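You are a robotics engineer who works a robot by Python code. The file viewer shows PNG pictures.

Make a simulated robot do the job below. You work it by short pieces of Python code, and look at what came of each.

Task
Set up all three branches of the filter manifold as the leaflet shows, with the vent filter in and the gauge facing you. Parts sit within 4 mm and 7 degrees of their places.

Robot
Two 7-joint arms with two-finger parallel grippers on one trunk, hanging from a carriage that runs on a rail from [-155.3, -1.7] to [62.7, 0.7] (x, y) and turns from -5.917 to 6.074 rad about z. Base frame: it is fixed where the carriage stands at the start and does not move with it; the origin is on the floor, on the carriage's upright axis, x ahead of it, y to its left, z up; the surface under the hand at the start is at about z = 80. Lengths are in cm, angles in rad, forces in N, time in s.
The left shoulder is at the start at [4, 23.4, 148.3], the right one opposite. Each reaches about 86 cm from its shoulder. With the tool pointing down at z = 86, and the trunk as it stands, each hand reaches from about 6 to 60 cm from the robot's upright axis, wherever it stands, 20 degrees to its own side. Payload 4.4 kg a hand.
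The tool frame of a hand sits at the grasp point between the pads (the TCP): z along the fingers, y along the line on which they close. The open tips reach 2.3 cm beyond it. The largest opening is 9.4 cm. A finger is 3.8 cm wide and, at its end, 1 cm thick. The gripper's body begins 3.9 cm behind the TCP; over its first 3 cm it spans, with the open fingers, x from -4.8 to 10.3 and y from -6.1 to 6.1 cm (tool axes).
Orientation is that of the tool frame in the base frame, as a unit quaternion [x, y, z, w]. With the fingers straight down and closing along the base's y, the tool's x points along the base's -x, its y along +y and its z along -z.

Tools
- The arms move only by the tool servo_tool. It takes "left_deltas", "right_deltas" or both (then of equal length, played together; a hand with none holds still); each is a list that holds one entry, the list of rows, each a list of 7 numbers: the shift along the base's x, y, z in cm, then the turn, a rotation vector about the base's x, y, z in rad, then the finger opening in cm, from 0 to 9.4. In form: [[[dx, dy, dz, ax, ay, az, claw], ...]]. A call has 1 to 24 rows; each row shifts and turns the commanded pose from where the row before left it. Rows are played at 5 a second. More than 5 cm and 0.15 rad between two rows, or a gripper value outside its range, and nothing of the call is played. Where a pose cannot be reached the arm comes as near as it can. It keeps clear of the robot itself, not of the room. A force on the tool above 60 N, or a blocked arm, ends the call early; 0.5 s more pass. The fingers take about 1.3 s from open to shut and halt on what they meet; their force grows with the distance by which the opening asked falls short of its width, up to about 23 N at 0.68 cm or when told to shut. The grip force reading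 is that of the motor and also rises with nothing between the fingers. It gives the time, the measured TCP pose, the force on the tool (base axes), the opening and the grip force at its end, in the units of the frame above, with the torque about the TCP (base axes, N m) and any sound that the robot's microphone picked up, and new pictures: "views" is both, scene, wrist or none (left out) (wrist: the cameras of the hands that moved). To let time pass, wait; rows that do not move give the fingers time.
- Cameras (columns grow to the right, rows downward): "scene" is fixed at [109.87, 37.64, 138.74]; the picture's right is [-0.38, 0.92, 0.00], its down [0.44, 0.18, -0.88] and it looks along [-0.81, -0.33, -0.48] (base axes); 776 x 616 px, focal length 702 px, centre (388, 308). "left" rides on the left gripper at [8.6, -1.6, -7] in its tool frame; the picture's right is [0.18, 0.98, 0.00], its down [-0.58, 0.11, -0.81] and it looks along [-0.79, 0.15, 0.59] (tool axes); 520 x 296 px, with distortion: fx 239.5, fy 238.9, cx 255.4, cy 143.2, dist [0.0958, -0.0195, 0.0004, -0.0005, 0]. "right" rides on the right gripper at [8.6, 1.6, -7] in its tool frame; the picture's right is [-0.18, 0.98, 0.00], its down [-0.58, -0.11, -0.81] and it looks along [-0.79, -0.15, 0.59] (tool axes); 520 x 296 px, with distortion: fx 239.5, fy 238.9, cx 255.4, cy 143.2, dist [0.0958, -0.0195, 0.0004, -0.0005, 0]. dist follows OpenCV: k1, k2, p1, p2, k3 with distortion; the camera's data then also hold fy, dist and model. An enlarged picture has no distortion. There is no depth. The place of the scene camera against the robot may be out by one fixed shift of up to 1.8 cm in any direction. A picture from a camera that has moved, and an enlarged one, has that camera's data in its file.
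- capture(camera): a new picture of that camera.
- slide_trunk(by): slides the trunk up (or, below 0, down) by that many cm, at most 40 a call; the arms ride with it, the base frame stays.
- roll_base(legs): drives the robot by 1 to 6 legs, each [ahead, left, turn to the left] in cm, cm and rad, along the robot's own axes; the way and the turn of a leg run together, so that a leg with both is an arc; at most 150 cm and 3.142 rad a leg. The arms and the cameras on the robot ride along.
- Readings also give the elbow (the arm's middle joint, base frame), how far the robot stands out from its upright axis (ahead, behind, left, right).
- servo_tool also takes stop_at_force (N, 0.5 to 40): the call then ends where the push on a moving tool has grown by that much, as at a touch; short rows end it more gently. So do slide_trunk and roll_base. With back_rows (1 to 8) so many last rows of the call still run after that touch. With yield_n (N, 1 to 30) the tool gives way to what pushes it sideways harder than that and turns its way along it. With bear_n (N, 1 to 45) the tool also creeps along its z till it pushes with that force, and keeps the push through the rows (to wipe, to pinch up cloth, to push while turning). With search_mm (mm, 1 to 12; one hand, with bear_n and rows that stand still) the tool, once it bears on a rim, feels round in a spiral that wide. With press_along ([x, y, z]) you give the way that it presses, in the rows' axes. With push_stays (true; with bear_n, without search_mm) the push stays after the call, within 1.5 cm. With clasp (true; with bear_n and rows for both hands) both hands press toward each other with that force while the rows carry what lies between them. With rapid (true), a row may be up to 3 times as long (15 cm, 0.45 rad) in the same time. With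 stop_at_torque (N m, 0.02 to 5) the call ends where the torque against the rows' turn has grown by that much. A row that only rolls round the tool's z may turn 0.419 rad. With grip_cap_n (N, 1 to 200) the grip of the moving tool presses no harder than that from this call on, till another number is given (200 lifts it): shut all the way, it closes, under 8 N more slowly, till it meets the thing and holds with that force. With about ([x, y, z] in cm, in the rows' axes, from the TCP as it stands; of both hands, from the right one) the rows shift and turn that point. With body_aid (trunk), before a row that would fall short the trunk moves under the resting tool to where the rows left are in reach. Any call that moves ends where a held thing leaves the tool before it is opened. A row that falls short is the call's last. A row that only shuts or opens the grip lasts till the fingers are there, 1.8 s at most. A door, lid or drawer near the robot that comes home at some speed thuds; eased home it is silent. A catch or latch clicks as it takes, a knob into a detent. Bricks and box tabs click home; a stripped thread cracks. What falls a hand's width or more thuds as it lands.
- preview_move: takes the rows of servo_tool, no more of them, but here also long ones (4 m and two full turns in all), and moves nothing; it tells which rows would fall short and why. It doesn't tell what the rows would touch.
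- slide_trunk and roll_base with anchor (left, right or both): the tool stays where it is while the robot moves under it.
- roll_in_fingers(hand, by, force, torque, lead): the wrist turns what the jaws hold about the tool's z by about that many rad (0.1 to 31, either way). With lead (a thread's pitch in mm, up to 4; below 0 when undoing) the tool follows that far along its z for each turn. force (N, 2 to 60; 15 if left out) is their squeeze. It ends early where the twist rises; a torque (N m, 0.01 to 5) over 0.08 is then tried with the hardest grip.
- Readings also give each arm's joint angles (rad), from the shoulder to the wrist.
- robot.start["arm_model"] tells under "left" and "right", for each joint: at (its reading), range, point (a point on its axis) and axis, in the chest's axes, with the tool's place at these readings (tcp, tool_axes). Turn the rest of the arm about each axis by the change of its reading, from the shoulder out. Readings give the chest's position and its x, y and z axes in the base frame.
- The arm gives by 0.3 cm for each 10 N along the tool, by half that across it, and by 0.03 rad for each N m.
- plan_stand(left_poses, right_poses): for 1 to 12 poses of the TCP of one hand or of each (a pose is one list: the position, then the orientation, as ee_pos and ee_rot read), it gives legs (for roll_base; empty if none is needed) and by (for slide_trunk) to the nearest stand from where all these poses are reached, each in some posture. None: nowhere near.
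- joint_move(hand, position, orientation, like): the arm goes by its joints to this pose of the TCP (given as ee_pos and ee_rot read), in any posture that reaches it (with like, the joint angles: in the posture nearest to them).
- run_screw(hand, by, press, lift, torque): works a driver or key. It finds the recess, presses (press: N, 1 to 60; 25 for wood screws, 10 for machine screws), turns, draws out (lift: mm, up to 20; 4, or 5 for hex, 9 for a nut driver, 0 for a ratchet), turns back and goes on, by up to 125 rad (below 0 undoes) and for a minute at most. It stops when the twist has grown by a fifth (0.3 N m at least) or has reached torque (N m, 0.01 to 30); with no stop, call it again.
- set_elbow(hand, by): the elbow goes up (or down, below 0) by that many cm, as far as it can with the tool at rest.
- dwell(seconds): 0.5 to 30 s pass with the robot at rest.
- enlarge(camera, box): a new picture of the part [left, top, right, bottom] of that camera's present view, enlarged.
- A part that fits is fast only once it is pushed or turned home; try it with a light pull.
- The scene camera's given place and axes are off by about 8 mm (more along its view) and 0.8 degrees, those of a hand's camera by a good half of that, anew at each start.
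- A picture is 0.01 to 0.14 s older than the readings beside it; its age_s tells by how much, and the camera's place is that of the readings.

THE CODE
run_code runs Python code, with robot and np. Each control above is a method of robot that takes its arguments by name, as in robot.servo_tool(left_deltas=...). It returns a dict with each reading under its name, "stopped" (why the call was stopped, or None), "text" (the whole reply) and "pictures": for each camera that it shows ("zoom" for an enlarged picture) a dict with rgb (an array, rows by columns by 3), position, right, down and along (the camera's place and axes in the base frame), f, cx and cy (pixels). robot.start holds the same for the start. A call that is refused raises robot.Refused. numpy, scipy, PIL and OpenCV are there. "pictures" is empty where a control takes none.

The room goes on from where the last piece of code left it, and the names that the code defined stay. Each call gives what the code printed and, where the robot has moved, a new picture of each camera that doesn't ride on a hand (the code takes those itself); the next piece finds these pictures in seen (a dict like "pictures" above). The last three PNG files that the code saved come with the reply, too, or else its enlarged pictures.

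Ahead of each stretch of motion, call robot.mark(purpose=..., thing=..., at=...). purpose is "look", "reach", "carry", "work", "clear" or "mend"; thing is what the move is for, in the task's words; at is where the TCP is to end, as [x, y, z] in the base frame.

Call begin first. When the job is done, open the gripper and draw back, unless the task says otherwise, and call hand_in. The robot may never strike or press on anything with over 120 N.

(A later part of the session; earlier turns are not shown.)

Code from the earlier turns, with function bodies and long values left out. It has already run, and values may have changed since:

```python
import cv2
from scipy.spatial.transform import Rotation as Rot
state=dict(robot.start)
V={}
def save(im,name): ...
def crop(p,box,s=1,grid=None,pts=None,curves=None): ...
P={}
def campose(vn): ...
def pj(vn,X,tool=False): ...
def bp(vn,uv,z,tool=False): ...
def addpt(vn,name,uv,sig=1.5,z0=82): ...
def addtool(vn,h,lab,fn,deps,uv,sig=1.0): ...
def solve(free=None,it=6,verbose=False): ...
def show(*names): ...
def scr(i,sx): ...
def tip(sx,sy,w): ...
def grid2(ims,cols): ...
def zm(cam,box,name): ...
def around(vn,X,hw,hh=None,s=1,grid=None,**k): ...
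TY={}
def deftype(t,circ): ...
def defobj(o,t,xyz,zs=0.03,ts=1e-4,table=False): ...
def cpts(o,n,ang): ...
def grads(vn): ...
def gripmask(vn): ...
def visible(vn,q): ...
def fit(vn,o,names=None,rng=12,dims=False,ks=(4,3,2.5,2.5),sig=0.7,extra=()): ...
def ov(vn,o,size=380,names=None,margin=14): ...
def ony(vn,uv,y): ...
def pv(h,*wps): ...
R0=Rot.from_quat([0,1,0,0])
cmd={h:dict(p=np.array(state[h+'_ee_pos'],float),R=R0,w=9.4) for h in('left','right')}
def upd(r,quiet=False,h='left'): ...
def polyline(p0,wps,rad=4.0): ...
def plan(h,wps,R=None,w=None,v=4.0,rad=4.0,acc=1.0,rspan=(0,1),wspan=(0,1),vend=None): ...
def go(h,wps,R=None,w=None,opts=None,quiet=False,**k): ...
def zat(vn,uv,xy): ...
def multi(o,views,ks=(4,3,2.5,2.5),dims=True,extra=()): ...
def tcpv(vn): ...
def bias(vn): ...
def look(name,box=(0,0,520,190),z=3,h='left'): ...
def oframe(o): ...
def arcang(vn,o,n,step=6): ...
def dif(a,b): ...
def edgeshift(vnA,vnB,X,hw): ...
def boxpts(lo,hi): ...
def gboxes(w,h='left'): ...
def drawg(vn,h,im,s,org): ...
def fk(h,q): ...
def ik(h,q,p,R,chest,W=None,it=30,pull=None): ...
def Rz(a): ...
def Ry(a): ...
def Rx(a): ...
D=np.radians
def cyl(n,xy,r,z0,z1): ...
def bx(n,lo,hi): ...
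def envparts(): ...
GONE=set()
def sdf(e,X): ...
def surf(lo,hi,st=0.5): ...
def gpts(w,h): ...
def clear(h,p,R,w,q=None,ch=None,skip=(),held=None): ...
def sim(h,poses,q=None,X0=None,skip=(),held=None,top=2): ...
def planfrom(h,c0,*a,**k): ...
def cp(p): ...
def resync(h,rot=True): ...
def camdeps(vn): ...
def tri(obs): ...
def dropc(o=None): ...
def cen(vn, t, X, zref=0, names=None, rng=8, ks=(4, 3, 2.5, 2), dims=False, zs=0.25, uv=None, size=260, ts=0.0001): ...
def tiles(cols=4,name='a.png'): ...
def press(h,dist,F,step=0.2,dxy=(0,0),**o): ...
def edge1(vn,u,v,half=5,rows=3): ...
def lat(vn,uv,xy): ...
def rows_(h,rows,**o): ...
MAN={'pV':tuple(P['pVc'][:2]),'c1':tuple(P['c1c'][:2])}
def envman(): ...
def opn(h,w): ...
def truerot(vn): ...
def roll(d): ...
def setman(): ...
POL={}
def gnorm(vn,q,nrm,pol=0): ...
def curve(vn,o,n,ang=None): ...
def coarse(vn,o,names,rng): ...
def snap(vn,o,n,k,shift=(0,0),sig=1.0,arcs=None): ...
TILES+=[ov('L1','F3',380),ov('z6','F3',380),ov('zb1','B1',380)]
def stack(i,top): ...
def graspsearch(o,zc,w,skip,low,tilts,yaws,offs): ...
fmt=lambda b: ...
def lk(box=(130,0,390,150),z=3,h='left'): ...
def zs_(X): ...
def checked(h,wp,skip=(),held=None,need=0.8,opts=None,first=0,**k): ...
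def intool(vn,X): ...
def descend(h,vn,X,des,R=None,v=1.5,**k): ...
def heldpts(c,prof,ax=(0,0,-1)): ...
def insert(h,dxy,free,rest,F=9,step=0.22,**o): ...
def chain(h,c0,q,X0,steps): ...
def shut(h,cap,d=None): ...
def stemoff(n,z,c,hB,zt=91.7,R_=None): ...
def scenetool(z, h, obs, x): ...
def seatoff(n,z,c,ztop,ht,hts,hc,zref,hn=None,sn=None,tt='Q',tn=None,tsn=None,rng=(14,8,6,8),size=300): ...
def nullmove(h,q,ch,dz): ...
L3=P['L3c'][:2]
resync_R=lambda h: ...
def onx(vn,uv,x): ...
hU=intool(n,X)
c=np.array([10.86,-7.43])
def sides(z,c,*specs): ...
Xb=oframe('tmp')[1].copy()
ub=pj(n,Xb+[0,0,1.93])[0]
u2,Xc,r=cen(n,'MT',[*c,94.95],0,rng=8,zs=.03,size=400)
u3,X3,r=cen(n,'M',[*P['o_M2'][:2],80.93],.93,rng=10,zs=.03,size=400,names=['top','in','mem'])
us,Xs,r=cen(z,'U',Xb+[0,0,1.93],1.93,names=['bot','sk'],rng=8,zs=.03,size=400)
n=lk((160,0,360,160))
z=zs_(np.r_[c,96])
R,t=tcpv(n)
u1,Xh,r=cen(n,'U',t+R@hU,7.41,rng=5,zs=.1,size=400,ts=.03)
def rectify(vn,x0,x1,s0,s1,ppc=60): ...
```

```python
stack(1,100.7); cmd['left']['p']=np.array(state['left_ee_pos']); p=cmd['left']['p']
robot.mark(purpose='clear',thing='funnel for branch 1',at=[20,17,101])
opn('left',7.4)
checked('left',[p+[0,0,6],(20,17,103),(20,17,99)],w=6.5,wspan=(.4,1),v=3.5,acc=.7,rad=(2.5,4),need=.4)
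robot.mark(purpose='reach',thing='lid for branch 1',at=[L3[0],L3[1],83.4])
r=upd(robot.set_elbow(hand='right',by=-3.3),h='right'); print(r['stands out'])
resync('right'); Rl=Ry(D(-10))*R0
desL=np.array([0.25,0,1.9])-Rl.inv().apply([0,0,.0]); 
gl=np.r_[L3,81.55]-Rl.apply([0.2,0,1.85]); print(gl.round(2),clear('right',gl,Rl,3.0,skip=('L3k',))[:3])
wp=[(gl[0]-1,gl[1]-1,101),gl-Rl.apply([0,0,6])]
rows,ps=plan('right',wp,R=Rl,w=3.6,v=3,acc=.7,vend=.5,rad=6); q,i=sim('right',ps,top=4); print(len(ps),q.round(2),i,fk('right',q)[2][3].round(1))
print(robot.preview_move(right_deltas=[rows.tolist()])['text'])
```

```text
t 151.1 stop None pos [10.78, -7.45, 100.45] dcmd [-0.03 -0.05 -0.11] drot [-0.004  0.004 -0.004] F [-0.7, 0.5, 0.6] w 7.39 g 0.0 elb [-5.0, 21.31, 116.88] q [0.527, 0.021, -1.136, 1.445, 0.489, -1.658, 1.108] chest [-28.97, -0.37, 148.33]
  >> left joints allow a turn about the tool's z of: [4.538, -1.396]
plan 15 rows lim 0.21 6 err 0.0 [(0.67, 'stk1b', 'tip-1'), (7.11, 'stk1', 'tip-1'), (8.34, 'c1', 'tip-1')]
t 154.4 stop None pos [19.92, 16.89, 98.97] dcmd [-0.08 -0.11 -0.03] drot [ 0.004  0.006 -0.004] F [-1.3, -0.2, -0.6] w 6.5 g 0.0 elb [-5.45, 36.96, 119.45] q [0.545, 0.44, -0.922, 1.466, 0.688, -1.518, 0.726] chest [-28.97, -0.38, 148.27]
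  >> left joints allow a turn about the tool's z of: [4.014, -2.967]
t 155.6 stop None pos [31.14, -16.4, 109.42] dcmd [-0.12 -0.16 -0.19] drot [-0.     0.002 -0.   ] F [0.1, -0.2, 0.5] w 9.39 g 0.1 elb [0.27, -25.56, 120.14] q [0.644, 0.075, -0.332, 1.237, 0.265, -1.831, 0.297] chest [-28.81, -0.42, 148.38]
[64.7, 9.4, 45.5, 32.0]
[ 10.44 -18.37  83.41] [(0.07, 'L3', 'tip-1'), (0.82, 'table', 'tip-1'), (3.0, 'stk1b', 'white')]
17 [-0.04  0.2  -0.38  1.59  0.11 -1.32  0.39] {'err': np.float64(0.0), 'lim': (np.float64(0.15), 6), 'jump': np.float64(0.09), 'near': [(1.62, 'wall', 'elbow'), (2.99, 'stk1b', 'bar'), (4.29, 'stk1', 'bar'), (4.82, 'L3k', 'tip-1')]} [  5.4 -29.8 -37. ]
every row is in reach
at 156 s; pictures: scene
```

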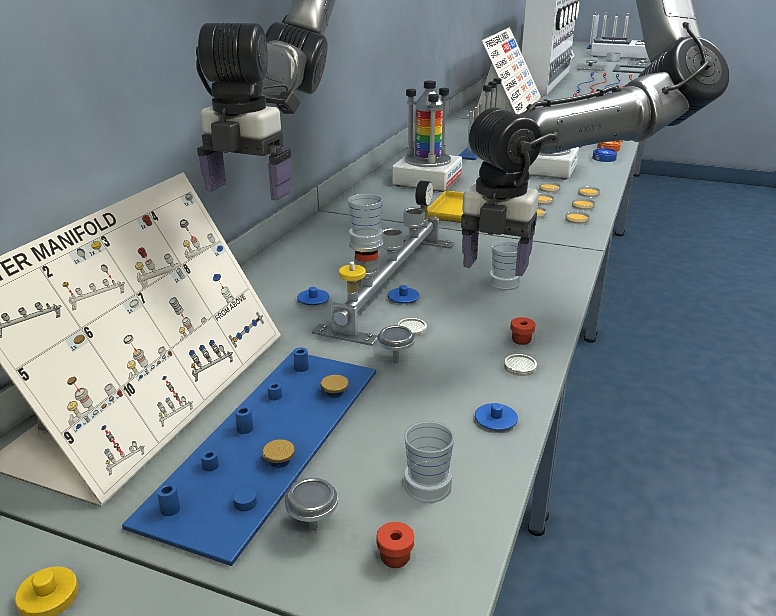

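```python
print(bp('S0',(1271,843),80).round(1),bp('L7',(700,124),80).round(1))
gl=np.r_[L3,81.75]-Rl.apply([0.2,0,1.9])
wp=[(gl[0]+3,gl[1],95),gl-Rl.apply([0,0,5.5])]
robot.mark(purpose='reach',thing='lid for branch 1',at=gl.round(1).tolist())
checked('right',wp,R=Rl,w=3.8,v=2.8,acc=.7,vend=.5,rad=5,need=2.0); print(state['stands out'])
n=lk((150,0,370,130),h='right'); u,X,r=cen(n,'L',[*L3,82.3],2.3,rng=20,zs=.1,size=450); print(X.round(2),r,intool(n,X).round(2),bias(n).round(2)); tiles()
```

```text
[-31.5 -39.1  80. ] [ 16.1 -39.6  80. ]
plan 16 rows lim 0.18 6 err 0.0 [(2.83, 'wall', 'elbow'), (2.86, 'stk1b', 'bar'), (4.2, 'stk1', 'bar')]
t 159.1 stop None pos [9.52, -18.26, 89.18] dcmd [0.04 0.11 0.11] drot [-0.004  0.     0.002] F [0.5, 0.0, 1.1] w 3.81 g 0.0 elb [-23.33, -30.16, 111.31] q [-0.04, 0.199, -0.386, 1.583, 0.096, -1.312, 0.401] chest [-28.82, -0.4, 148.38]
  >> right joints allow a turn about the tool's z of: [1.396, -5.061]
[54.4, 9.4, 45.6, 36.8]
[ 10.5  -18.47  82.18] [0.64, 0.76, 0.69, 0.74] [ 0.24 -0.04  6.91] [ 0.06 -0.02 -0.05]
at 159 s; pictures: scene, a.png
```

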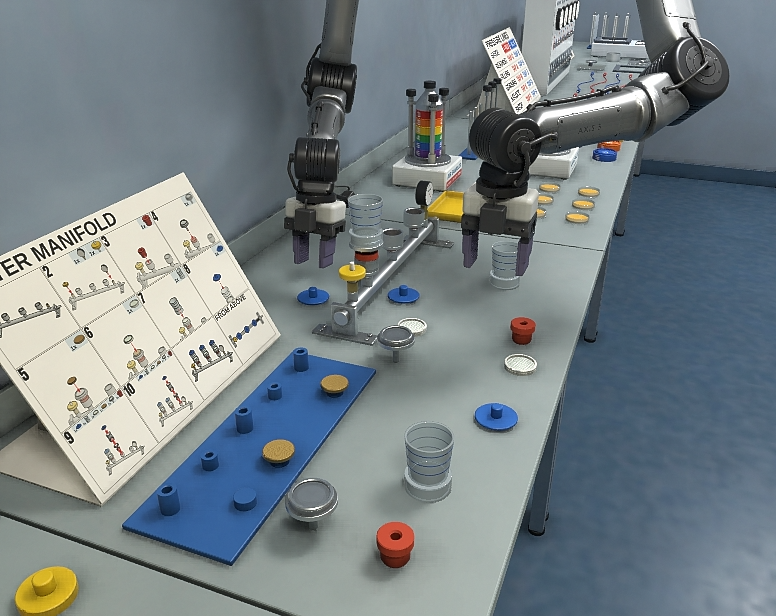

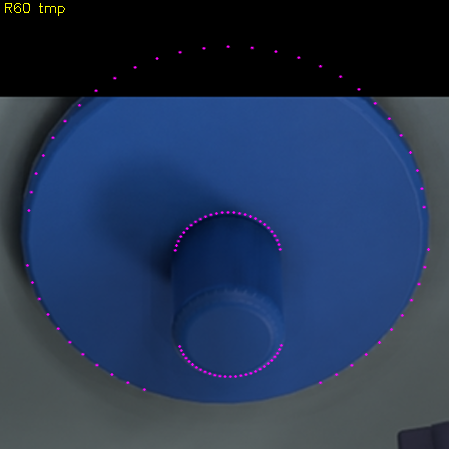

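```python
desL=Rl.inv().apply([0,0,-1.28]); print(desL)
g=cmd['right']['p']+Rl.apply(intool(n,X)-desL); print(sim('right',plan('right',[g])[1],skip=('L3k',),top=4)[1])
descend('right',n,X,desL,v=0.9)
shut('right',15); GONE.add('L3'); envparts()
n=lk((170,10,350,160),h='right'); R,t=tcpv(n); u,X,r=cen(n,'L',t+R@desL,2.3,rng=8,zs=.1,size=450,ts=.03); hL=intool(n,X); print(r,hL.round(2),oframe('tmp')[0][:,2].round(3)); tiles()
upL=Rl.inv().apply([0,0,1.]); c=np.array([10.86,-7.46]); pre=np.r_[c,100.68+1.1+2.3]-Rl.apply(hL); p=cmd['right']['p']
hl=heldpts(hL,[(-2.3,2.6),(-1.7,2.95)],upL)
for wp in([p+[0,0,5],(18,-16,99),(15,-12,107),pre+[0,0,1.6],pre],[(p[0],-16,96),(p[0],-15.5,107.3),pre+[0,0,1.8],pre],[(p[0]+3,p[1],107),pre+[0,0,1.8],pre]):
    rows,ps=plan('right',wp,v=2.8,acc=.6,vend=.4,rad=3); print(len(ps),sim('right',ps,held=hl,skip=('table',),top=3)[1])
```

```text
[0.22226967 0.         1.26055392]
{'err': np.float64(0.0), 'lim': (np.float64(0.57), 2), 'jump': np.float64(0.09), 'near': [(0.17, 'L3', 'tip-1'), (0.91, 'table', 'tip-1'), (1.79, 'stk1b', 'wrist'), (3.01, 'wall', 'elbow')]}
descend by [ 0.96 -0.07 -5.57]
t 161.2 stop None pos [10.43, -18.44, 83.68] dcmd [-0.01  0.01  0.17] drot [-0.004  0.     0.002] F [0.4, 0.1, 0.5] w 3.81 g 0.0 elb [-21.26, -28.48, 110.89] q [0.017, 0.164, -0.394, 1.34, 0.091, -1.136, 0.384] chest [-28.82, -0.4, 148.38]
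  >> right joints allow a turn about the tool's z of: [1.396, -4.887]
t 162.8 stop None pos [10.44, -18.43, 83.69] dcmd [-0.    0.02  0.18] drot [-0.004  0.     0.002] F [0.1, 0.1, 0.4] w 1.51 g 12.7 elb [-21.26, -28.48, 110.89] q [0.017, 0.164, -0.394, 1.34, 0.091, -1.136, 0.384] chest [-28.82, -0.4, 148.38]
  >> right joints allow a turn about the tool's z of: [1.396, -4.887]
[0.87, 0.84, 0.74, 0.37] [0.17 0.02 1.37] [-0.023  0.011  1.   ]
18 {'err': np.float64(0.0), 'lim': (np.float64(0.14), 6), 'jump': np.float64(0.08), 'near': [(1.08, 'stk1b', 'held'), (3.41, 'wall', 'elbow'), (3.87, 'stk1', 'bar')]}
17 {'err': np.float64(0.0), 'lim': (np.float64(0.12), 6), 'jump': np.float64(0.09), 'near': [(0.7, 'stk1b', 'bar'), (3.13, 'stk1', 'bar'), (3.33, 'c1', 'bar')]}
18 {'err': np.float64(0.0), 'lim': (np.float64(0.13), 6), 'jump': np.float64(0.09), 'near': [(1.08, 'stk1b', 'held'), (2.14, 'wall', 'elbow'), (3.92, 'c1', 'bar')]}
at 163 s; pictures: scene, a.png
```

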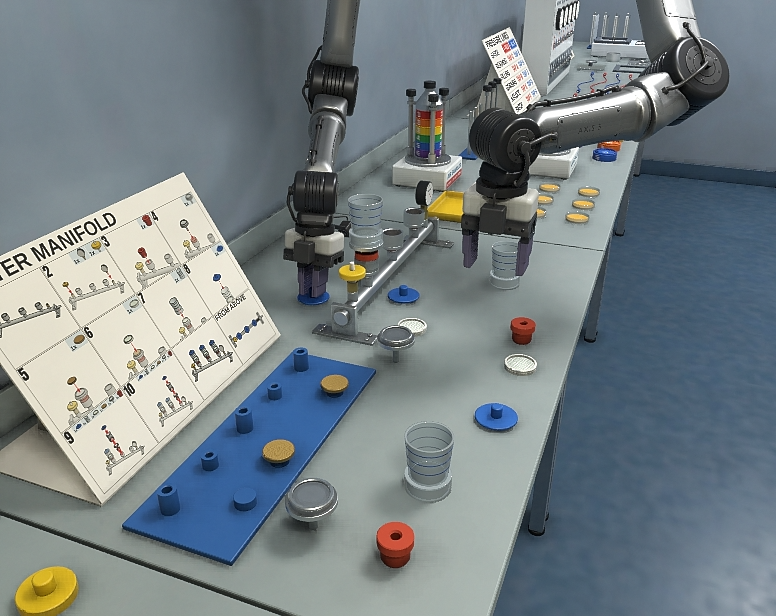

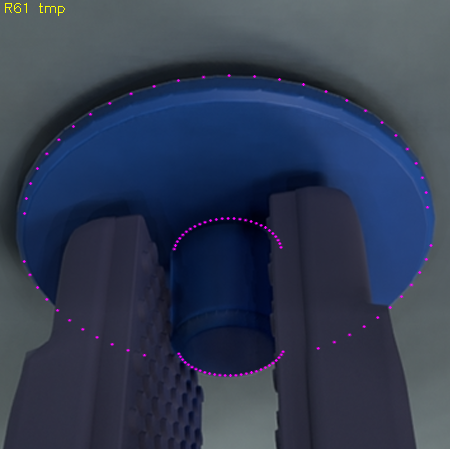

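```python
robot.mark(purpose='carry',thing='lid for branch 1',at=(pre-[0,0,1.5]).round(1).tolist())
checked('right',[(12,-18.2,90),(17,-15,107),pre+[0,0,1.8],pre],held=hl,skip=('table',),v=2.8,acc=.6,vend=.4,rad=(5,6,2.5),need=.9); print(state['stands out'])
n=lk((170,0,350,150),h='right'); z=zs_(np.r_[c,101.5]); save(grid2([V[n]['rgb'],crop(V[z],[240,170,540,440],1.7,25)],2),'a.png')
```

```text
plan 18 rows lim 0.13 6 err 0.0 [(1.08, 'stk1b', 'held'), (3.49, 'wall', 'elbow'), (3.78, 'stk1', 'bar')]
t 166.8 stop None pos [10.88, -7.31, 105.57] dcmd [0.09 0.17 0.11] drot [-0.004  0.     0.002] F [0.6, 0.2, 0.5] w 1.51 g 13.1 elb [-18.38, -23.73, 111.53] q [0.096, 0.037, -0.518, 1.92, -0.012, -1.836, 0.522] chest [-28.82, -0.4, 148.38]
  >> right joints allow a turn about the tool's z of: [0.698, -5.061]
[54.4, 9.4, 45.6, 30.4]
at 167 s; pictures: scene, a.png
```

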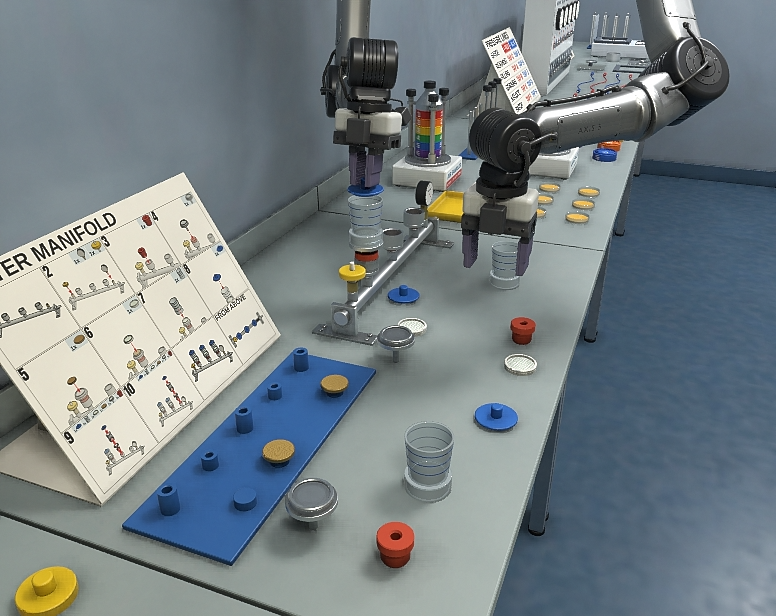

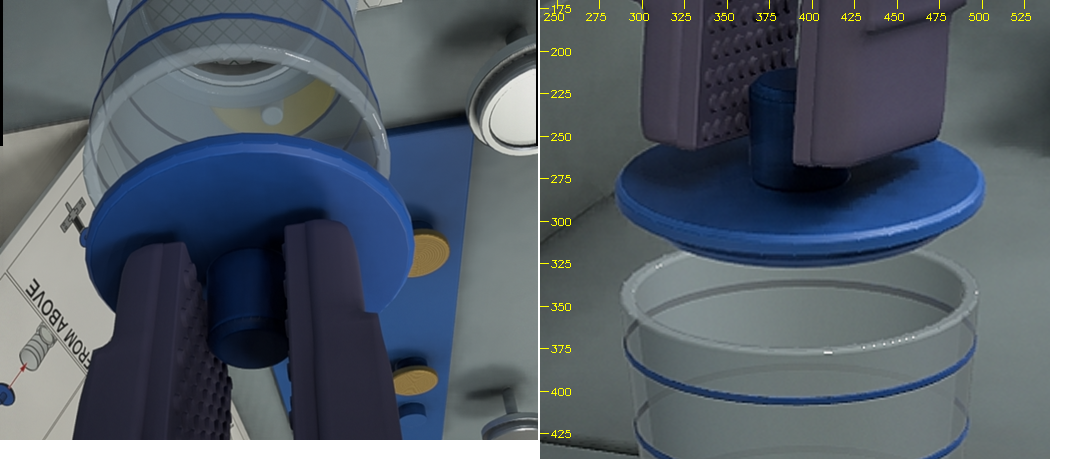

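```python
deftype('R',{'o':(-.03,2.9,[(-85,85)]),'i':(0,2.65,[(-85,85)])})
deftype('LD',{'top':(.64,2.95,[(95,125),(235,265)]),'bot':(.42,2.95,[(-85,85)])})
def lidoff(n,z,c,hL,zt=100.68):
    R,t=tcpv(n)
    u1,Xh,r1=cen(n,'LD',t+R@hL,2.3,names=['bot'],rng=6,zs=.06,size=330); Xd=Xh-[0,0,1.8]; u1=pj(n,Xd)[0]
    u2,Xc,r2=cen(n,'R',np.r_[c,zt],0,rng=12,zs=.1,size=330,ks=(5,4,3,2.5))
    u3,Xs,r3=cen(z,'R',np.r_[c,zt],0,rng=5,zs=.03,size=330)
    u4,X4,r4=cen(z,'LD',Xd-Xc+Xs,.5,rng=8,zs=.03,size=330)
    Xh3,e1=tri([(n,u1),(z,u4)]); Xc3,e2=tri([(n,u2),(z,u3)])
    print('hand only',(Xc-Xd).round(2),'| both',(Xc3-Xh3).round(2),e1,e2,'seat',Xc3.round(2),'held',intool(n,Xh).round(2),r1,r2,r3,r4)
    print('scene lid, rim',sides(z,c,([*c,Xh3[2]],2.97),([*c,zt-.1],2.9)))
lidoff(n,z,c,hL); tiles()
```

```text
hand only [-0.28 -0.15 -1.78] | both [-0.25 -0.14 -1.8 ] [array([ 3. , -2.3]), array([-2.1, -1.2])] [array([ 3.6, -2.6]), array([-2.7, -1.3])] seat [ 10.74  -7.6  100.71] held [ 0.12 -0.01  1.36] [0.45] [0.57, 0.91] [0.52, 0.72] [0.59, 0.5]
scene lid, rim [(0.068, 2.888), (-0.022, 2.847)]
at 167 s; pictures: a.png
```

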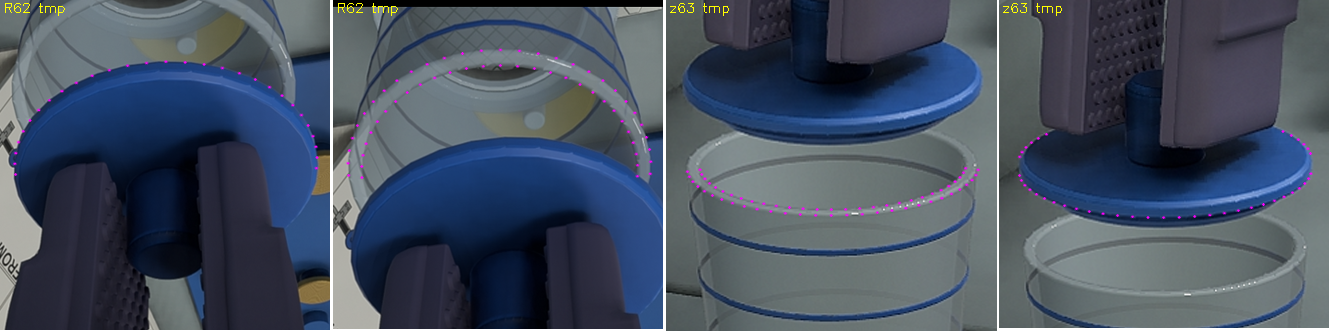

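```python
insert('right',(-0.25,-0.17),0.9,1.3,F=6,step=0.12)
n=lk((170,0,350,150),h='right'); z=zs_(np.r_[c,101.5]); save(grid2([V[n]['rgb'],crop(V[z],[260,220,520,420],2,25)],2),'a.png')
print(sides(z,c,([*c,100.9],2.95),([*c,100.2],2.85)))
```

```text
t 169.7 stop stopped in row 12 (right hand): the force on the tool changed by as much as was asked; the commanded pose now lies on the row's line, as far along as the tool got pos [10.66, -7.59, 103.94] dcmd [0.12 0.06 0.68] drot [-0.004  0.     0.002] F [-0.3, -0.8, 0.6] w 1.51 g 13.3 elb [-19.22, -23.69, 111.31] q [0.075, 0.045, -0.52, 1.892, -0.016, -1.785, 0.524] chest [-28.82, -0.4, 148.38]
  >> right joints allow a turn about the tool's z of: [0.698, -5.061]
  >> stopped in row 12 (right hand): the force on the tool changed by as much as was asked; the commanded pose now lies on the row's line, as far along as the tool got
went down 1.63 T [0.01, -0.03, -0.04]
[(-0.031, 2.939), (0.038, 2.795)]
at 170 s; pictures: scene, a.png
```

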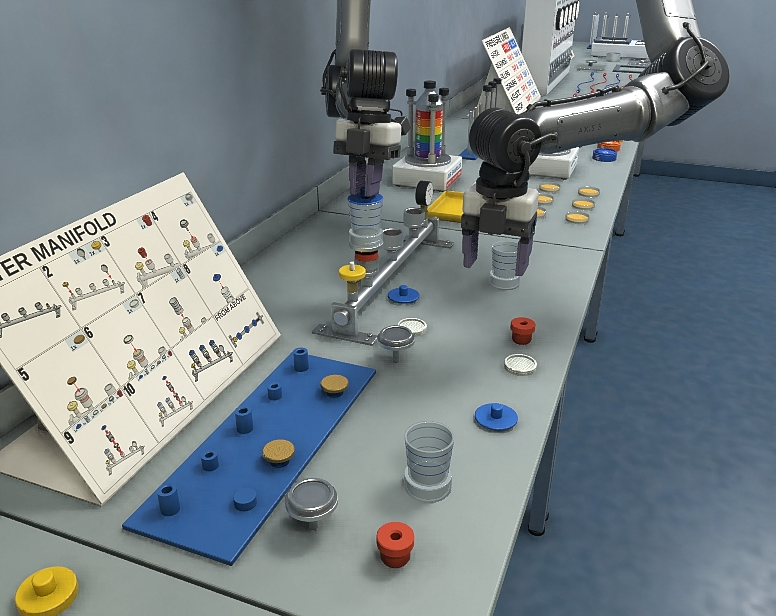

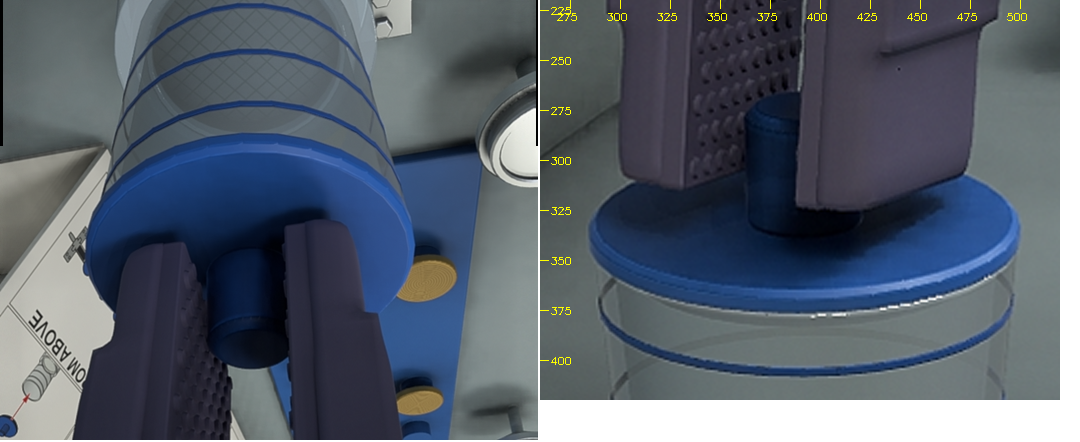

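```python
stack(1,101.1); cyl('stk1k',MAN['c1'],.8,101,102.7); p=cmd['right']['p']
robot.mark(purpose='clear',thing='lid for branch 1',at=[31.5,-17,113])
opn('right',3.2)
checked('right',[p+[-0.3,0,4.5],(31.5,-17,113)],v=3.5,acc=.7,rad=3,need=.1)
S=P['o_S1'][:2]
robot.mark(purpose='reach',thing='stopper for branch 2',at=[S[0],S[1],84.7])
roll(42)
checked('left',[(S[0],S[1],90.6)],R=R0,v=2.5,acc=.6)
n=lk((180,0,340,100)); u,X,r=cen(n,'S',[S[0],S[1],83.3],3.24,rng=20,zs=.08); print(X.round(2),r,intool(n,X).round(2),bias(n).round(2)); tiles()
```

```text
t 170.4 stop None pos [10.66, -7.59, 103.93] dcmd [ 0.    0.   -0.01] drot [-0.004  0.     0.002] F [0.5, 0.0, 0.4] w 3.19 g 0.0 elb [-19.22, -23.69, 111.31] q [0.075, 0.045, -0.52, 1.892, -0.016, -1.785, 0.524] chest [-28.82, -0.4, 148.38]
  >> right joints allow a turn about the tool's z of: [0.698, -5.061]
plan 13 rows lim 0.08 6 err 0.0 [(0.7, 'stk1b', 'tip-1'), (0.7, 'stk1k', 'tip1'), (7.18, 'wall', 'elbow')]
t 173.4 stop None pos [31.57, -16.94, 113.07] dcmd [0.07 0.06 0.07] drot [-0.004  0.002 -0.   ] F [0.8, -0.2, 0.1] w 3.19 g 0.0 elb [-1.03, -25.15, 119.13] q [0.595, 0.079, -0.288, 1.421, 0.185, -1.806, 0.284] chest [-28.82, -0.4, 148.38]
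  >> right joints allow a turn about the tool's z of: [1.92, -3.84]
rolled None [12.88, -0.05, 0.014] [12.88, 0.11, 148.37] [61.44, 17.47, 98.96] [0.002, 1.0, 0.002, -0.003] [73.2, -16.44, 113.02]
plan 8 rows lim 0.49 6 err 0.0 [(4.19, 'B2', 'tip-1'), (5.2, 'S1', 'tip-1'), (7.42, 'U1', 'tip-1')]
t 178.0 stop None pos [60.83, 17.74, 90.37] dcmd [-0.05 -0.02 -0.23] drot [ 0.004  0.006 -0.004] F [0.0, 0.3, 0.3] w 6.5 g 0.1 elb [35.28, 34.68, 117.95] q [0.497, 0.361, -0.948, 1.21, 0.632, -1.309, 0.641] chest [12.91, 0.11, 148.37]
  >> left joints allow a turn about the tool's z of: [4.014, -2.967]
[60.97 17.83 83.33] [0.29, 0.35, 0.35, 0.61] [-0.12  0.07  7.15] [ 0.   -0.03 -0.12]
at 178 s; pictures: scene, a.png
```

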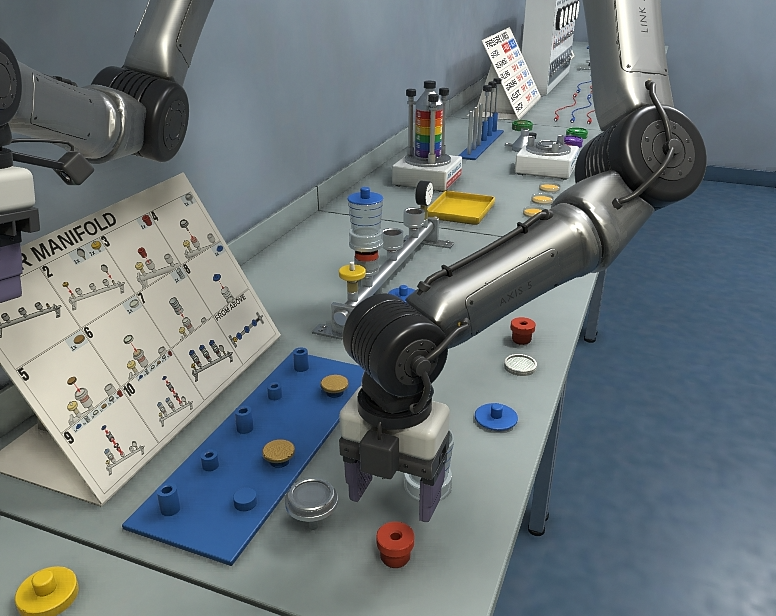

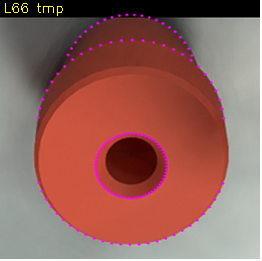

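```python
def rots(vn):
    s=V[vn]['state']; h=V[vn]['cam']; Rr=V[vn]['cmd']['R']
    a=(Rot.from_matrix(tcpv(vn)[0])*Rr.inv()).as_rotvec(); b=(Rot.from_quat(s[h+'_ee_rot'])*Rr.inv()).as_rotvec()
    f=(Rz(s['robot x, y, heading'][2])*Rot.from_matrix(fk(h,s[h+'_joint angles'])[0])*Rr.inv()).as_rotvec(); return a,b,f
for vn in['L11','L17','L19','L23','L24','L27','L31','L37','L53','L55','L56',n]: print(vn,*[x.round(3) for x in rots(vn)],V[vn]['state']['chest axes'][0])
```

```text
L11 [-0.004 -0.004  0.001] [-0.004 -0.004 -0.   ] [-0.005 -0.003 -0.002] [1.0, 0.0015, 0.0]
L17 [-0.003 -0.002 -0.001] [-0.002 -0.002 -0.002] [-0.003 -0.003 -0.006] [1.0, -0.0011, 0.0]
L19 [-0.002 -0.002 -0.002] [-0.002 -0.002 -0.002] [-0.003 -0.003 -0.007] [1.0, -0.0011, 0.0]
L23 [-0.003 -0.     0.005] [-0.002  0.002  0.004] [-0.    -0.     0.009] [1.0, 0.005, 0.0]
L24 [ 0.004 -0.001 -0.003] [ 0.004 -0.002 -0.006] [ 0.003 -0.002  0.002] [1.0, 0.0051, 0.0002]
L27 [ 0.002 -0.003 -0.002] [ 0.004 -0.002 -0.006] [ 0.002 -0.003  0.002] [1.0, 0.005, 0.0001]
L31 [-0.002  0.001  0.006] [-0.002  0.     0.002] [-0.003  0.002  0.008] [1.0, 0.005, 0.0]
L37 [-0.002  0.001  0.005] [-0.002  0.     0.002] [-0.002  0.001  0.01 ] [1.0, 0.005, 0.0]
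L53 [ 0.004  0.004 -0.005] [ 0.004  0.004 -0.006] [ 0.004  0.006 -0.004] [1.0, 0.0081, 0.0]
L55 [ 0.003  0.003 -0.004] [ 0.004  0.004 -0.006] [ 0.006  0.007 -0.003] [1.0, 0.0081, 0.0]
L56 [-0.003  0.003 -0.005] [-0.004  0.002 -0.006] [-0.002  0.003 -0.003] [1.0, 0.0081, 0.0]
L66 [ 0.004  0.005 -0.002] [ 0.004  0.006 -0.004] [0.003 0.007 0.002] [1.0, 0.0097, -0.0001]
at 178 s; pictures: none, as the robot has not moved
```

```python
def pick_S(o,n,X):
    descend('left',n,X,[0,0,1.42],v=1.2); shut('left',20); GONE.add(o); envparts()
    nh=lk((190,40,330,140)); R,t=tcpv(nh); u,X,r=cen(nh,'S',t+R@[0,0,1.42],3.24,rng=10,zs=.08); h=intool(nh,X); print('held',h.round(2),r); TILES.clear(); return h
def off_S(c,hS):
    n=lk((190,0,330,140)); R,t=tcpv(n); u1,Xh,r1=cen(n,'S',t+R@hS,3.24,rng=5,zs=.05)
    TY['C']['out']=[(-110,110)]; TY['C']['in']=[(-110,110)]
    u2,Xc,r2=cen(n,'C',np.r_[c,90.52],names=['out','in'],rng=16,zs=.08)
    z=zs_(np.r_[c,92]); TY['C']['out']=[(-40,150)]; TY['C']['in']=[(-40,150)]
    u3,Xs,r3=cen(z,'C',np.r_[c,90.52],names=['out','in'],rng=5,zs=.02)
    u4,X4,r4=cen(z,'S',Xh-Xc+Xs,3.24,names=['fl','bot'],rng=6,zs=.05)
    Xh3,e1=tri([(n,u1),(z,u4)]); Xc3,e2=tri([(n,u2),(z,u3)])
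    print('hand only',(Xc-Xh).round(2),'| both',(Xc3-Xh3).round(2),e1,e2,'cup',Xc3.round(2),r1,r2,r3,r4); tiles()
hS=pick_S('S1',n,X)
c=np.array(MAN['c2']); pre=np.r_[c,90.52+1.5+3.24]-R0.apply(hS); p=cmd['left']['p']
robot.mark(purpose='carry',thing='stopper for branch 2',at=[c[0],c[1],93.0])
wp=[(p[0],p[1],97),(pre[0]+3,7,100),(pre[0],pre[1],99),pre]
checked('left',wp,held=heldpts(hS,[(-3.24,1.6),(-1.1,2)]),skip=('table',),v=4.8,acc=1.1,vend=.8,rad=(6,12,2.5),need=1.4)
off_S(c,hS)
```

```text
descend by [ 0.08  0.1  -5.73]
t 180.2 stop None pos [61.09, 17.81, 84.82] dcmd [ 0.13 -0.05 -0.05] drot [-0.002  0.002 -0.004] F [0.2, 0.5, 0.7] w 6.5 g 0.0 elb [36.08, 31.31, 117.0] q [0.504, 0.265, -0.949, 0.941, 0.625, -1.134, 0.543] chest [12.91, 0.11, 148.37]
  >> left joints allow a turn about the tool's z of: [3.84, -2.967]
t 181.6 stop None pos [61.1, 17.81, 84.82] dcmd [ 0.14 -0.05 -0.05] drot [-0.002  0.002 -0.004] F [0.4, -0.5, 0.4] w 3.83 g 17.3 elb [36.08, 31.31, 117.0] q [0.504, 0.265, -0.949, 0.941, 0.625, -1.134, 0.543] chest [12.91, 0.12, 148.37]
  >> left joints allow a turn about the tool's z of: [3.84, -2.967]
held [ 0.14 -0.    1.57] [0.39, 0.45, 0.4, 0.78]
plan 23 rows lim 0.25 4 err 0.0 [(1.5, 'c2', 'held'), (4.1, 'stk1b', 'box'), (4.15, 'U1', 'cam')]
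t 186.7 stop None pos [-0.92, -7.66, 96.83] dcmd [ 0.09 -0.07  0.  ] drot [-0.004  0.002 -0.004] F [0.5, -0.7, -0.4] w 3.83 g 18.0 elb [-0.34, 25.03, 115.01] q [-0.468, 0.126, -1.569, 1.728, -0.466, -1.593, 1.541] chest [12.91, 0.12, 148.34]
  >> left joints allow a turn about the tool's z of: [2.793, -2.094]
hand only [-0.1   0.06 -4.81] | both [-0.15  0.03 -4.74] [array([ 1.4, -0.3]), array([-0.7, -0.1])] [array([ 0. , -0.1]), array([ 0.1, -0. ])] cup [-1.04 -7.57 90.57] [0.43, 0.44, 0.48, 0.79] [0.54, 0.52] [0.43, 0.26] [0.94, 0.77]
at 187 s; pictures: scene, a.png
```

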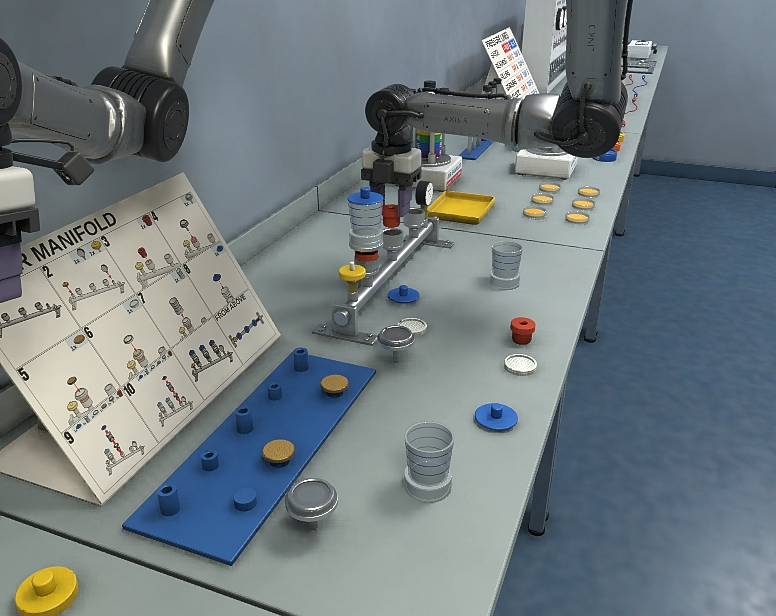

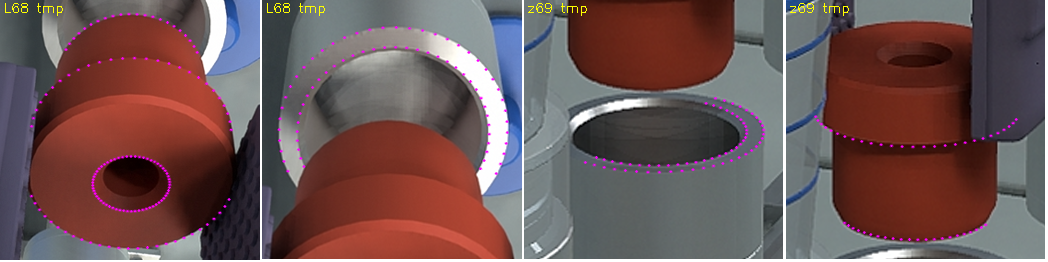

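```python
robot.mark(purpose='work',thing='stopper for branch 2',at=[c[0],c[1],93.1])
insert('left',(-0.125,0.045),1.1,3.2,F=10)
z=zs_(np.r_[c,92]); save(crop(V[z],[280,200,520,400],1.6),'a.png')
```

```text
t 190.9 stop stopped in row 18 (left hand): the force on the tool changed by as much as was asked; the commanded pose now lies on the row's line, as far along as the tool got pos [-0.98, -7.61, 93.19] dcmd [ 0.15 -0.07  0.66] drot [-0.004  0.002 -0.004] F [-0.2, 0.1, 1.4] w 3.83 g 18.6 elb [0.45, 24.89, 114.35] q [-0.445, 0.117, -1.552, 1.616, -0.442, -1.492, 1.571] chest [12.91, 0.12, 148.41]
  >> left joints allow a turn about the tool's z of: [2.967, -1.92]
  >> heard: snap
  >> stopped in row 18 (left hand): the force on the tool changed by as much as was asked; the commanded pose now lies on the row's line, as far along as the tool got
went down 3.64 T [0.02, 0.0, -0.02]
at 191 s; pictures: scene, a.png
```

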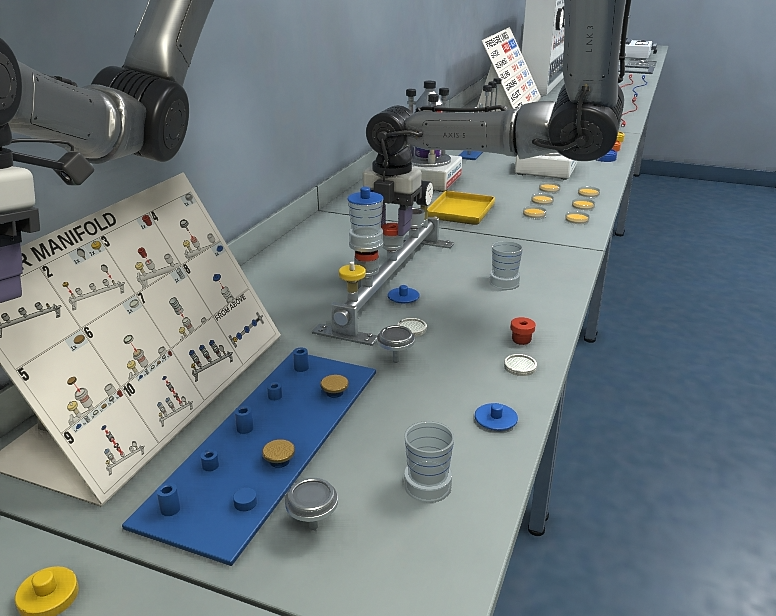

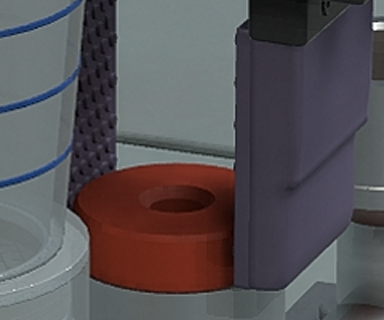

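```python
stack(2,91.7); p=cmd['left']['p']; B=P['o_B2'][:2]; cyl('pedF1',P['F1c'],1.4,80,82.1)
robot.mark(purpose='clear',thing='stopper for branch 2',at=(p+[0,0,4]).round(1).tolist())
opn('left',5.2)
robot.mark(purpose='reach',thing='funnel base for branch 2',at=[B[0],B[1],84.4])
checked('left',[p+[0,0,5.5],(p[0]+3,7,98.5),(B[0]-1,B[1],96),(B[0],B[1],91.2)],w=9.0,wspan=(.25,1),v=4.6,acc=.9,vend=.6,rad=(2.5,10,3.5),need=.5)
def see_B(o):
    B=P['o_'+o][:2]; n=lk((170,0,350,110)); u,X,r=cen(n,'B',[*B,85.22],5.22,names=['out','in','flb','fl'],rng=14,zs=.08,size=380); print(X.round(2),r,intool(n,X).round(2),bias(n).round(2)); tiles(); return n,X
n,X=see_B('B2')
```

```text
t 191.7 stop None pos [-1.01, -7.56, 93.08] dcmd [-0.03  0.05 -0.11] drot [-0.004  0.002 -0.004] F [-0.2, -0.1, -0.4] w 5.22 g 0.1 elb [0.75, 24.84, 114.46] q [-0.447, 0.12, -1.552, 1.618, -0.443, -1.492, 1.571] chest [12.91, 0.11, 148.42]
  >> left joints allow a turn about the tool's z of: [2.967, -1.92]
plan 23 rows lim 0.32 4 err 0.0 [(0.59, 'stk2', 'tip1'), (1.11, 'c2', 'tip1'), (3.99, 'B2', 'tip-1')]
t 196.7 stop None pos [60.3, 7.69, 91.22] dcmd [-0.17  0.02  0.02] drot [-0.004  0.     0.004] F [-0.5, 1.2, -0.1] w 9.02 g 0.2 elb [36.39, 27.77, 116.65] q [0.503, 0.175, -0.955, 1.161, 0.515, -1.365, 0.744] chest [12.91, 0.11, 148.41]
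  >> left joints allow a turn about the tool's z of: [4.189, -2.618]
[60.49  7.79 85.14] [0.34, 0.59, 0.58, 0.36] [-0.12 -0.    6.06] [-0.11  0.14  0.01]
at 197 s; pictures: scene, a.png
```

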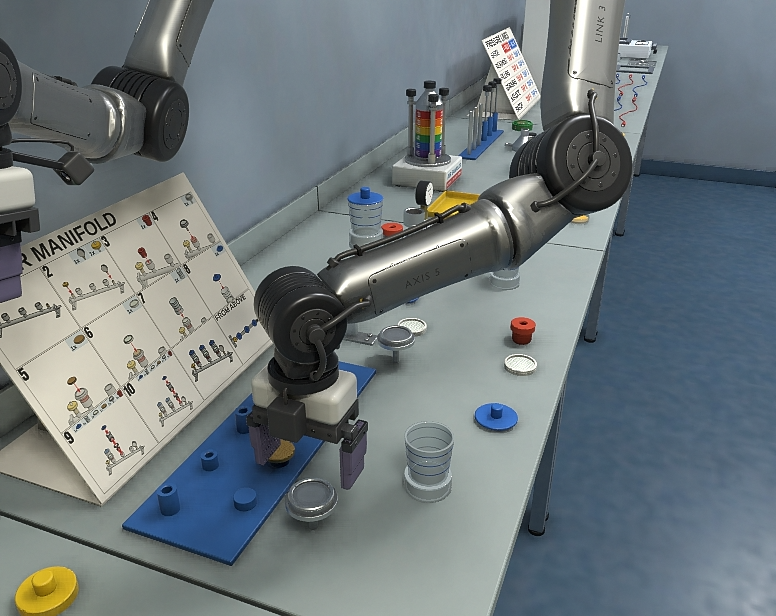

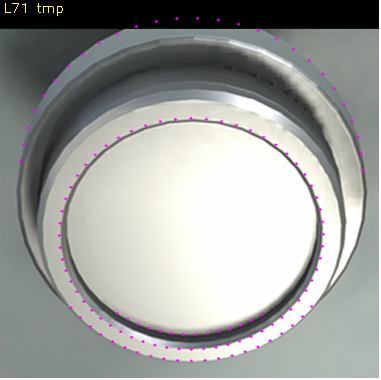

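```python
def pick_B(o,n,X):
    descend('left',n,X,[0,0,-0.82],v=0.9)
    n=lk((170,20,345,170)); R,t=tcpv(n); u,X,r=cen(n,'B',t+R@[0.1,0,-0.85],5.22,names=['out','in','flb','fl'],rng=14,zs=.12,size=380,ks=(7,6,4,3,2.5)); e=intool(n,X); print(r,e.round(2))
    assert max(r)<1.1 and abs(e[1])<0.3
    shut('left',7,cmd['left']['R'].apply([0,e[1],0]) if abs(e[1])>0.03 else None); GONE.add(o); envparts()
    n=lk((170,20,345,170)); R,t=tcpv(n); u,X,r=cen(n,'B',t+R@[e[0],0,e[2]],5.22,names=['out','in','flb','fl'],rng=8,zs=.12,size=380,ks=(7,6,4,3,2.5),ts=.03); h=intool(n,X); print(r,h.round(2),(R.T@oframe('tmp')[0][:,2]).round(3)); tiles(); return h
hB=pick_B('B2',n,X)
```

```text
descend by [ 0.13 -0.02 -6.88]
t 199.2 stop None pos [60.43, 7.44, 84.21] dcmd [-0.17 -0.21 -0.11] drot [-0.004  0.     0.004] F [-0.4, 0.8, -0.1] w 9.02 g 0.0 elb [36.95, 22.97, 117.0] q [0.522, 0.052, -0.956, 0.796, 0.503, -1.127, 0.642] chest [12.91, 0.11, 148.41]
  >> left joints allow a turn about the tool's z of: [3.84, -2.618]
[0.17, 0.91, 0.74, 0.41] [ 0.04  0.19 -0.95]
t 200.6 stop None pos [60.48, 7.73, 84.24] dcmd [-0.12 -0.11 -0.08] drot [-0.004  0.     0.004] F [0.1, 0.3, -1.6] w 7.59 g 0.1 elb [36.85, 23.59, 116.94] q [0.52, 0.058, -0.955, 0.801, 0.503, -1.127, 0.639] chest [12.91, 0.12, 148.41]
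  >> left joints allow a turn about the tool's z of: [3.84, -2.618]
[0.34, 0.91, 0.73, 0.55] [ 0.09 -0.11 -0.95] [ 0.     0.005 -1.   ]
at 202 s; pictures: scene, a.png
```

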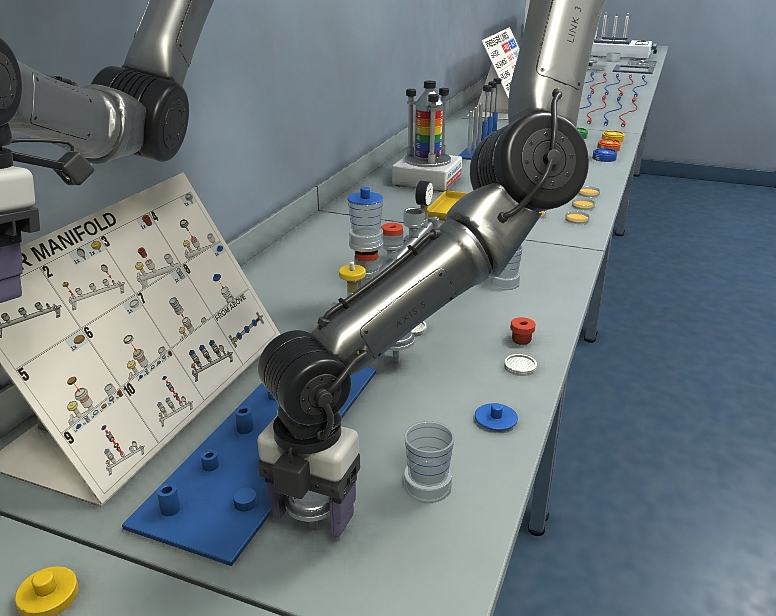

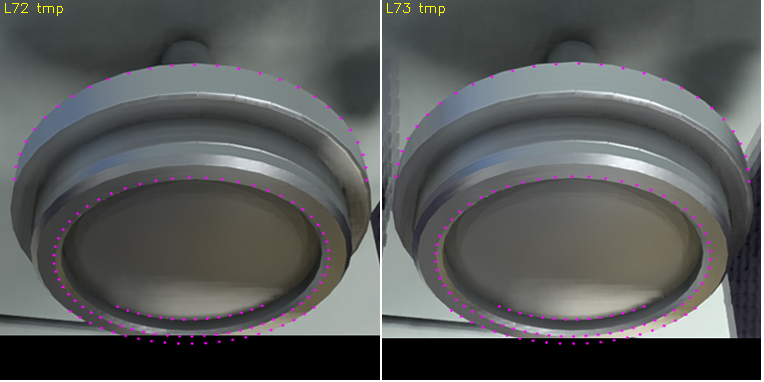

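```python
r=robot.capture(camera='left'); print({k:v for k,v in r.items() if k!='pictures'})
state['left_width']=5.8
n=lk((170,20,345,170)); R,t=tcpv(n); u,X,r=cen(n,'B',t+R@[0.09,0,-.95],5.22,names=['out','in','flb','fl'],rng=8,zs=.12,size=420,ks=(7,6,4,3,2.5),ts=.03); hB=intool(n,X); print(r,hB.round(2),(R.T@oframe('tmp')[0][:,2]).round(3)); TILES.append(V[n]['rgb']); tiles()
```

```text
{'stopped': None, 'text': 'taken', 'taken': ''}
[0.27, 0.83, 0.73, 0.52] [ 0.13  0.   -0.98] [-0.006  0.02  -1.   ]
at 202 s; pictures: a.png
```

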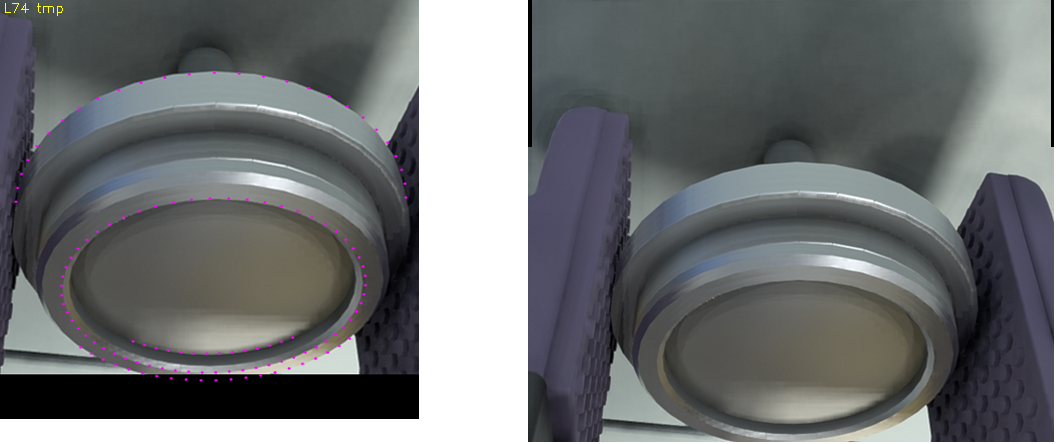

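```python
Rb=Rx(0.018)*cmd['left']['R']; tipB=hB-5.22*np.array([-0.006,0.02,-1]); pre=np.r_[c+[0.05,0.04],91.65+1.5]-Rb.apply(tipB); p=cmd['left']['p']
robot.mark(purpose='carry',thing='funnel base for branch 2',at=[c[0],c[1],93.0])
wp=[(p[0],p[1],97),(pre[0]+3,7.5,100.5),(pre[0],pre[1],100),pre]
checked('left',wp,R=Rb,held=heldpts(hB,[(-5.22,.5),(-1.3,2.9)]),skip=('table',),v=4.7,acc=1.0,vend=.8,rad=(6,12,2.5),need=1.3,opts=dict(grip_cap_n=20),rspan=(.2,.7))
n=lk((190,0,330,110),z=4); z=zs_(np.r_[c,94]); hB2=hB+[tipB[0]-hB[0],tipB[1]-hB[1],0]
dd=stemoff(n,z,c,hB2); TILES.append(crop(V[z],[260,160,520,420])); tiles(5)
```

```text
plan 23 rows lim 0.27 4 err 0.0 [(1.44, 'stk2', 'held'), (2.62, 'c2', 'held'), (4.08, 'stk1b', 'box')]
t 206.8 stop None pos [-1.01, -7.68, 97.37] dcmd [-0.08 -0.15 -0.02] drot [-0.002 -0.002  0.004] F [0.2, 0.0, -1.2] w 5.7 g 18.4 elb [-0.32, 24.76, 114.88] q [-0.466, 0.12, -1.58, 1.733, -0.469, -1.627, 1.555] chest [12.92, 0.11, 148.38]
  >> left joints allow a turn about the tool's z of: [2.793, -2.094]
hand only [-0.14 -0.01 -1.58] [0.19] [0.34, 0.42] | both [-0.09  0.01 -1.66] [array([ 2.9, -0.6]), array([-1.3, -0.2])] [array([ 3.2, -0.7]), array([-1.5, -0.2])] hole [-1.24 -7.69 91.58] stem w 32.8 lean 0.006 tip in tool [ 0.08 -0.04  4.1 ]
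at 207 s; pictures: scene, a.png
```

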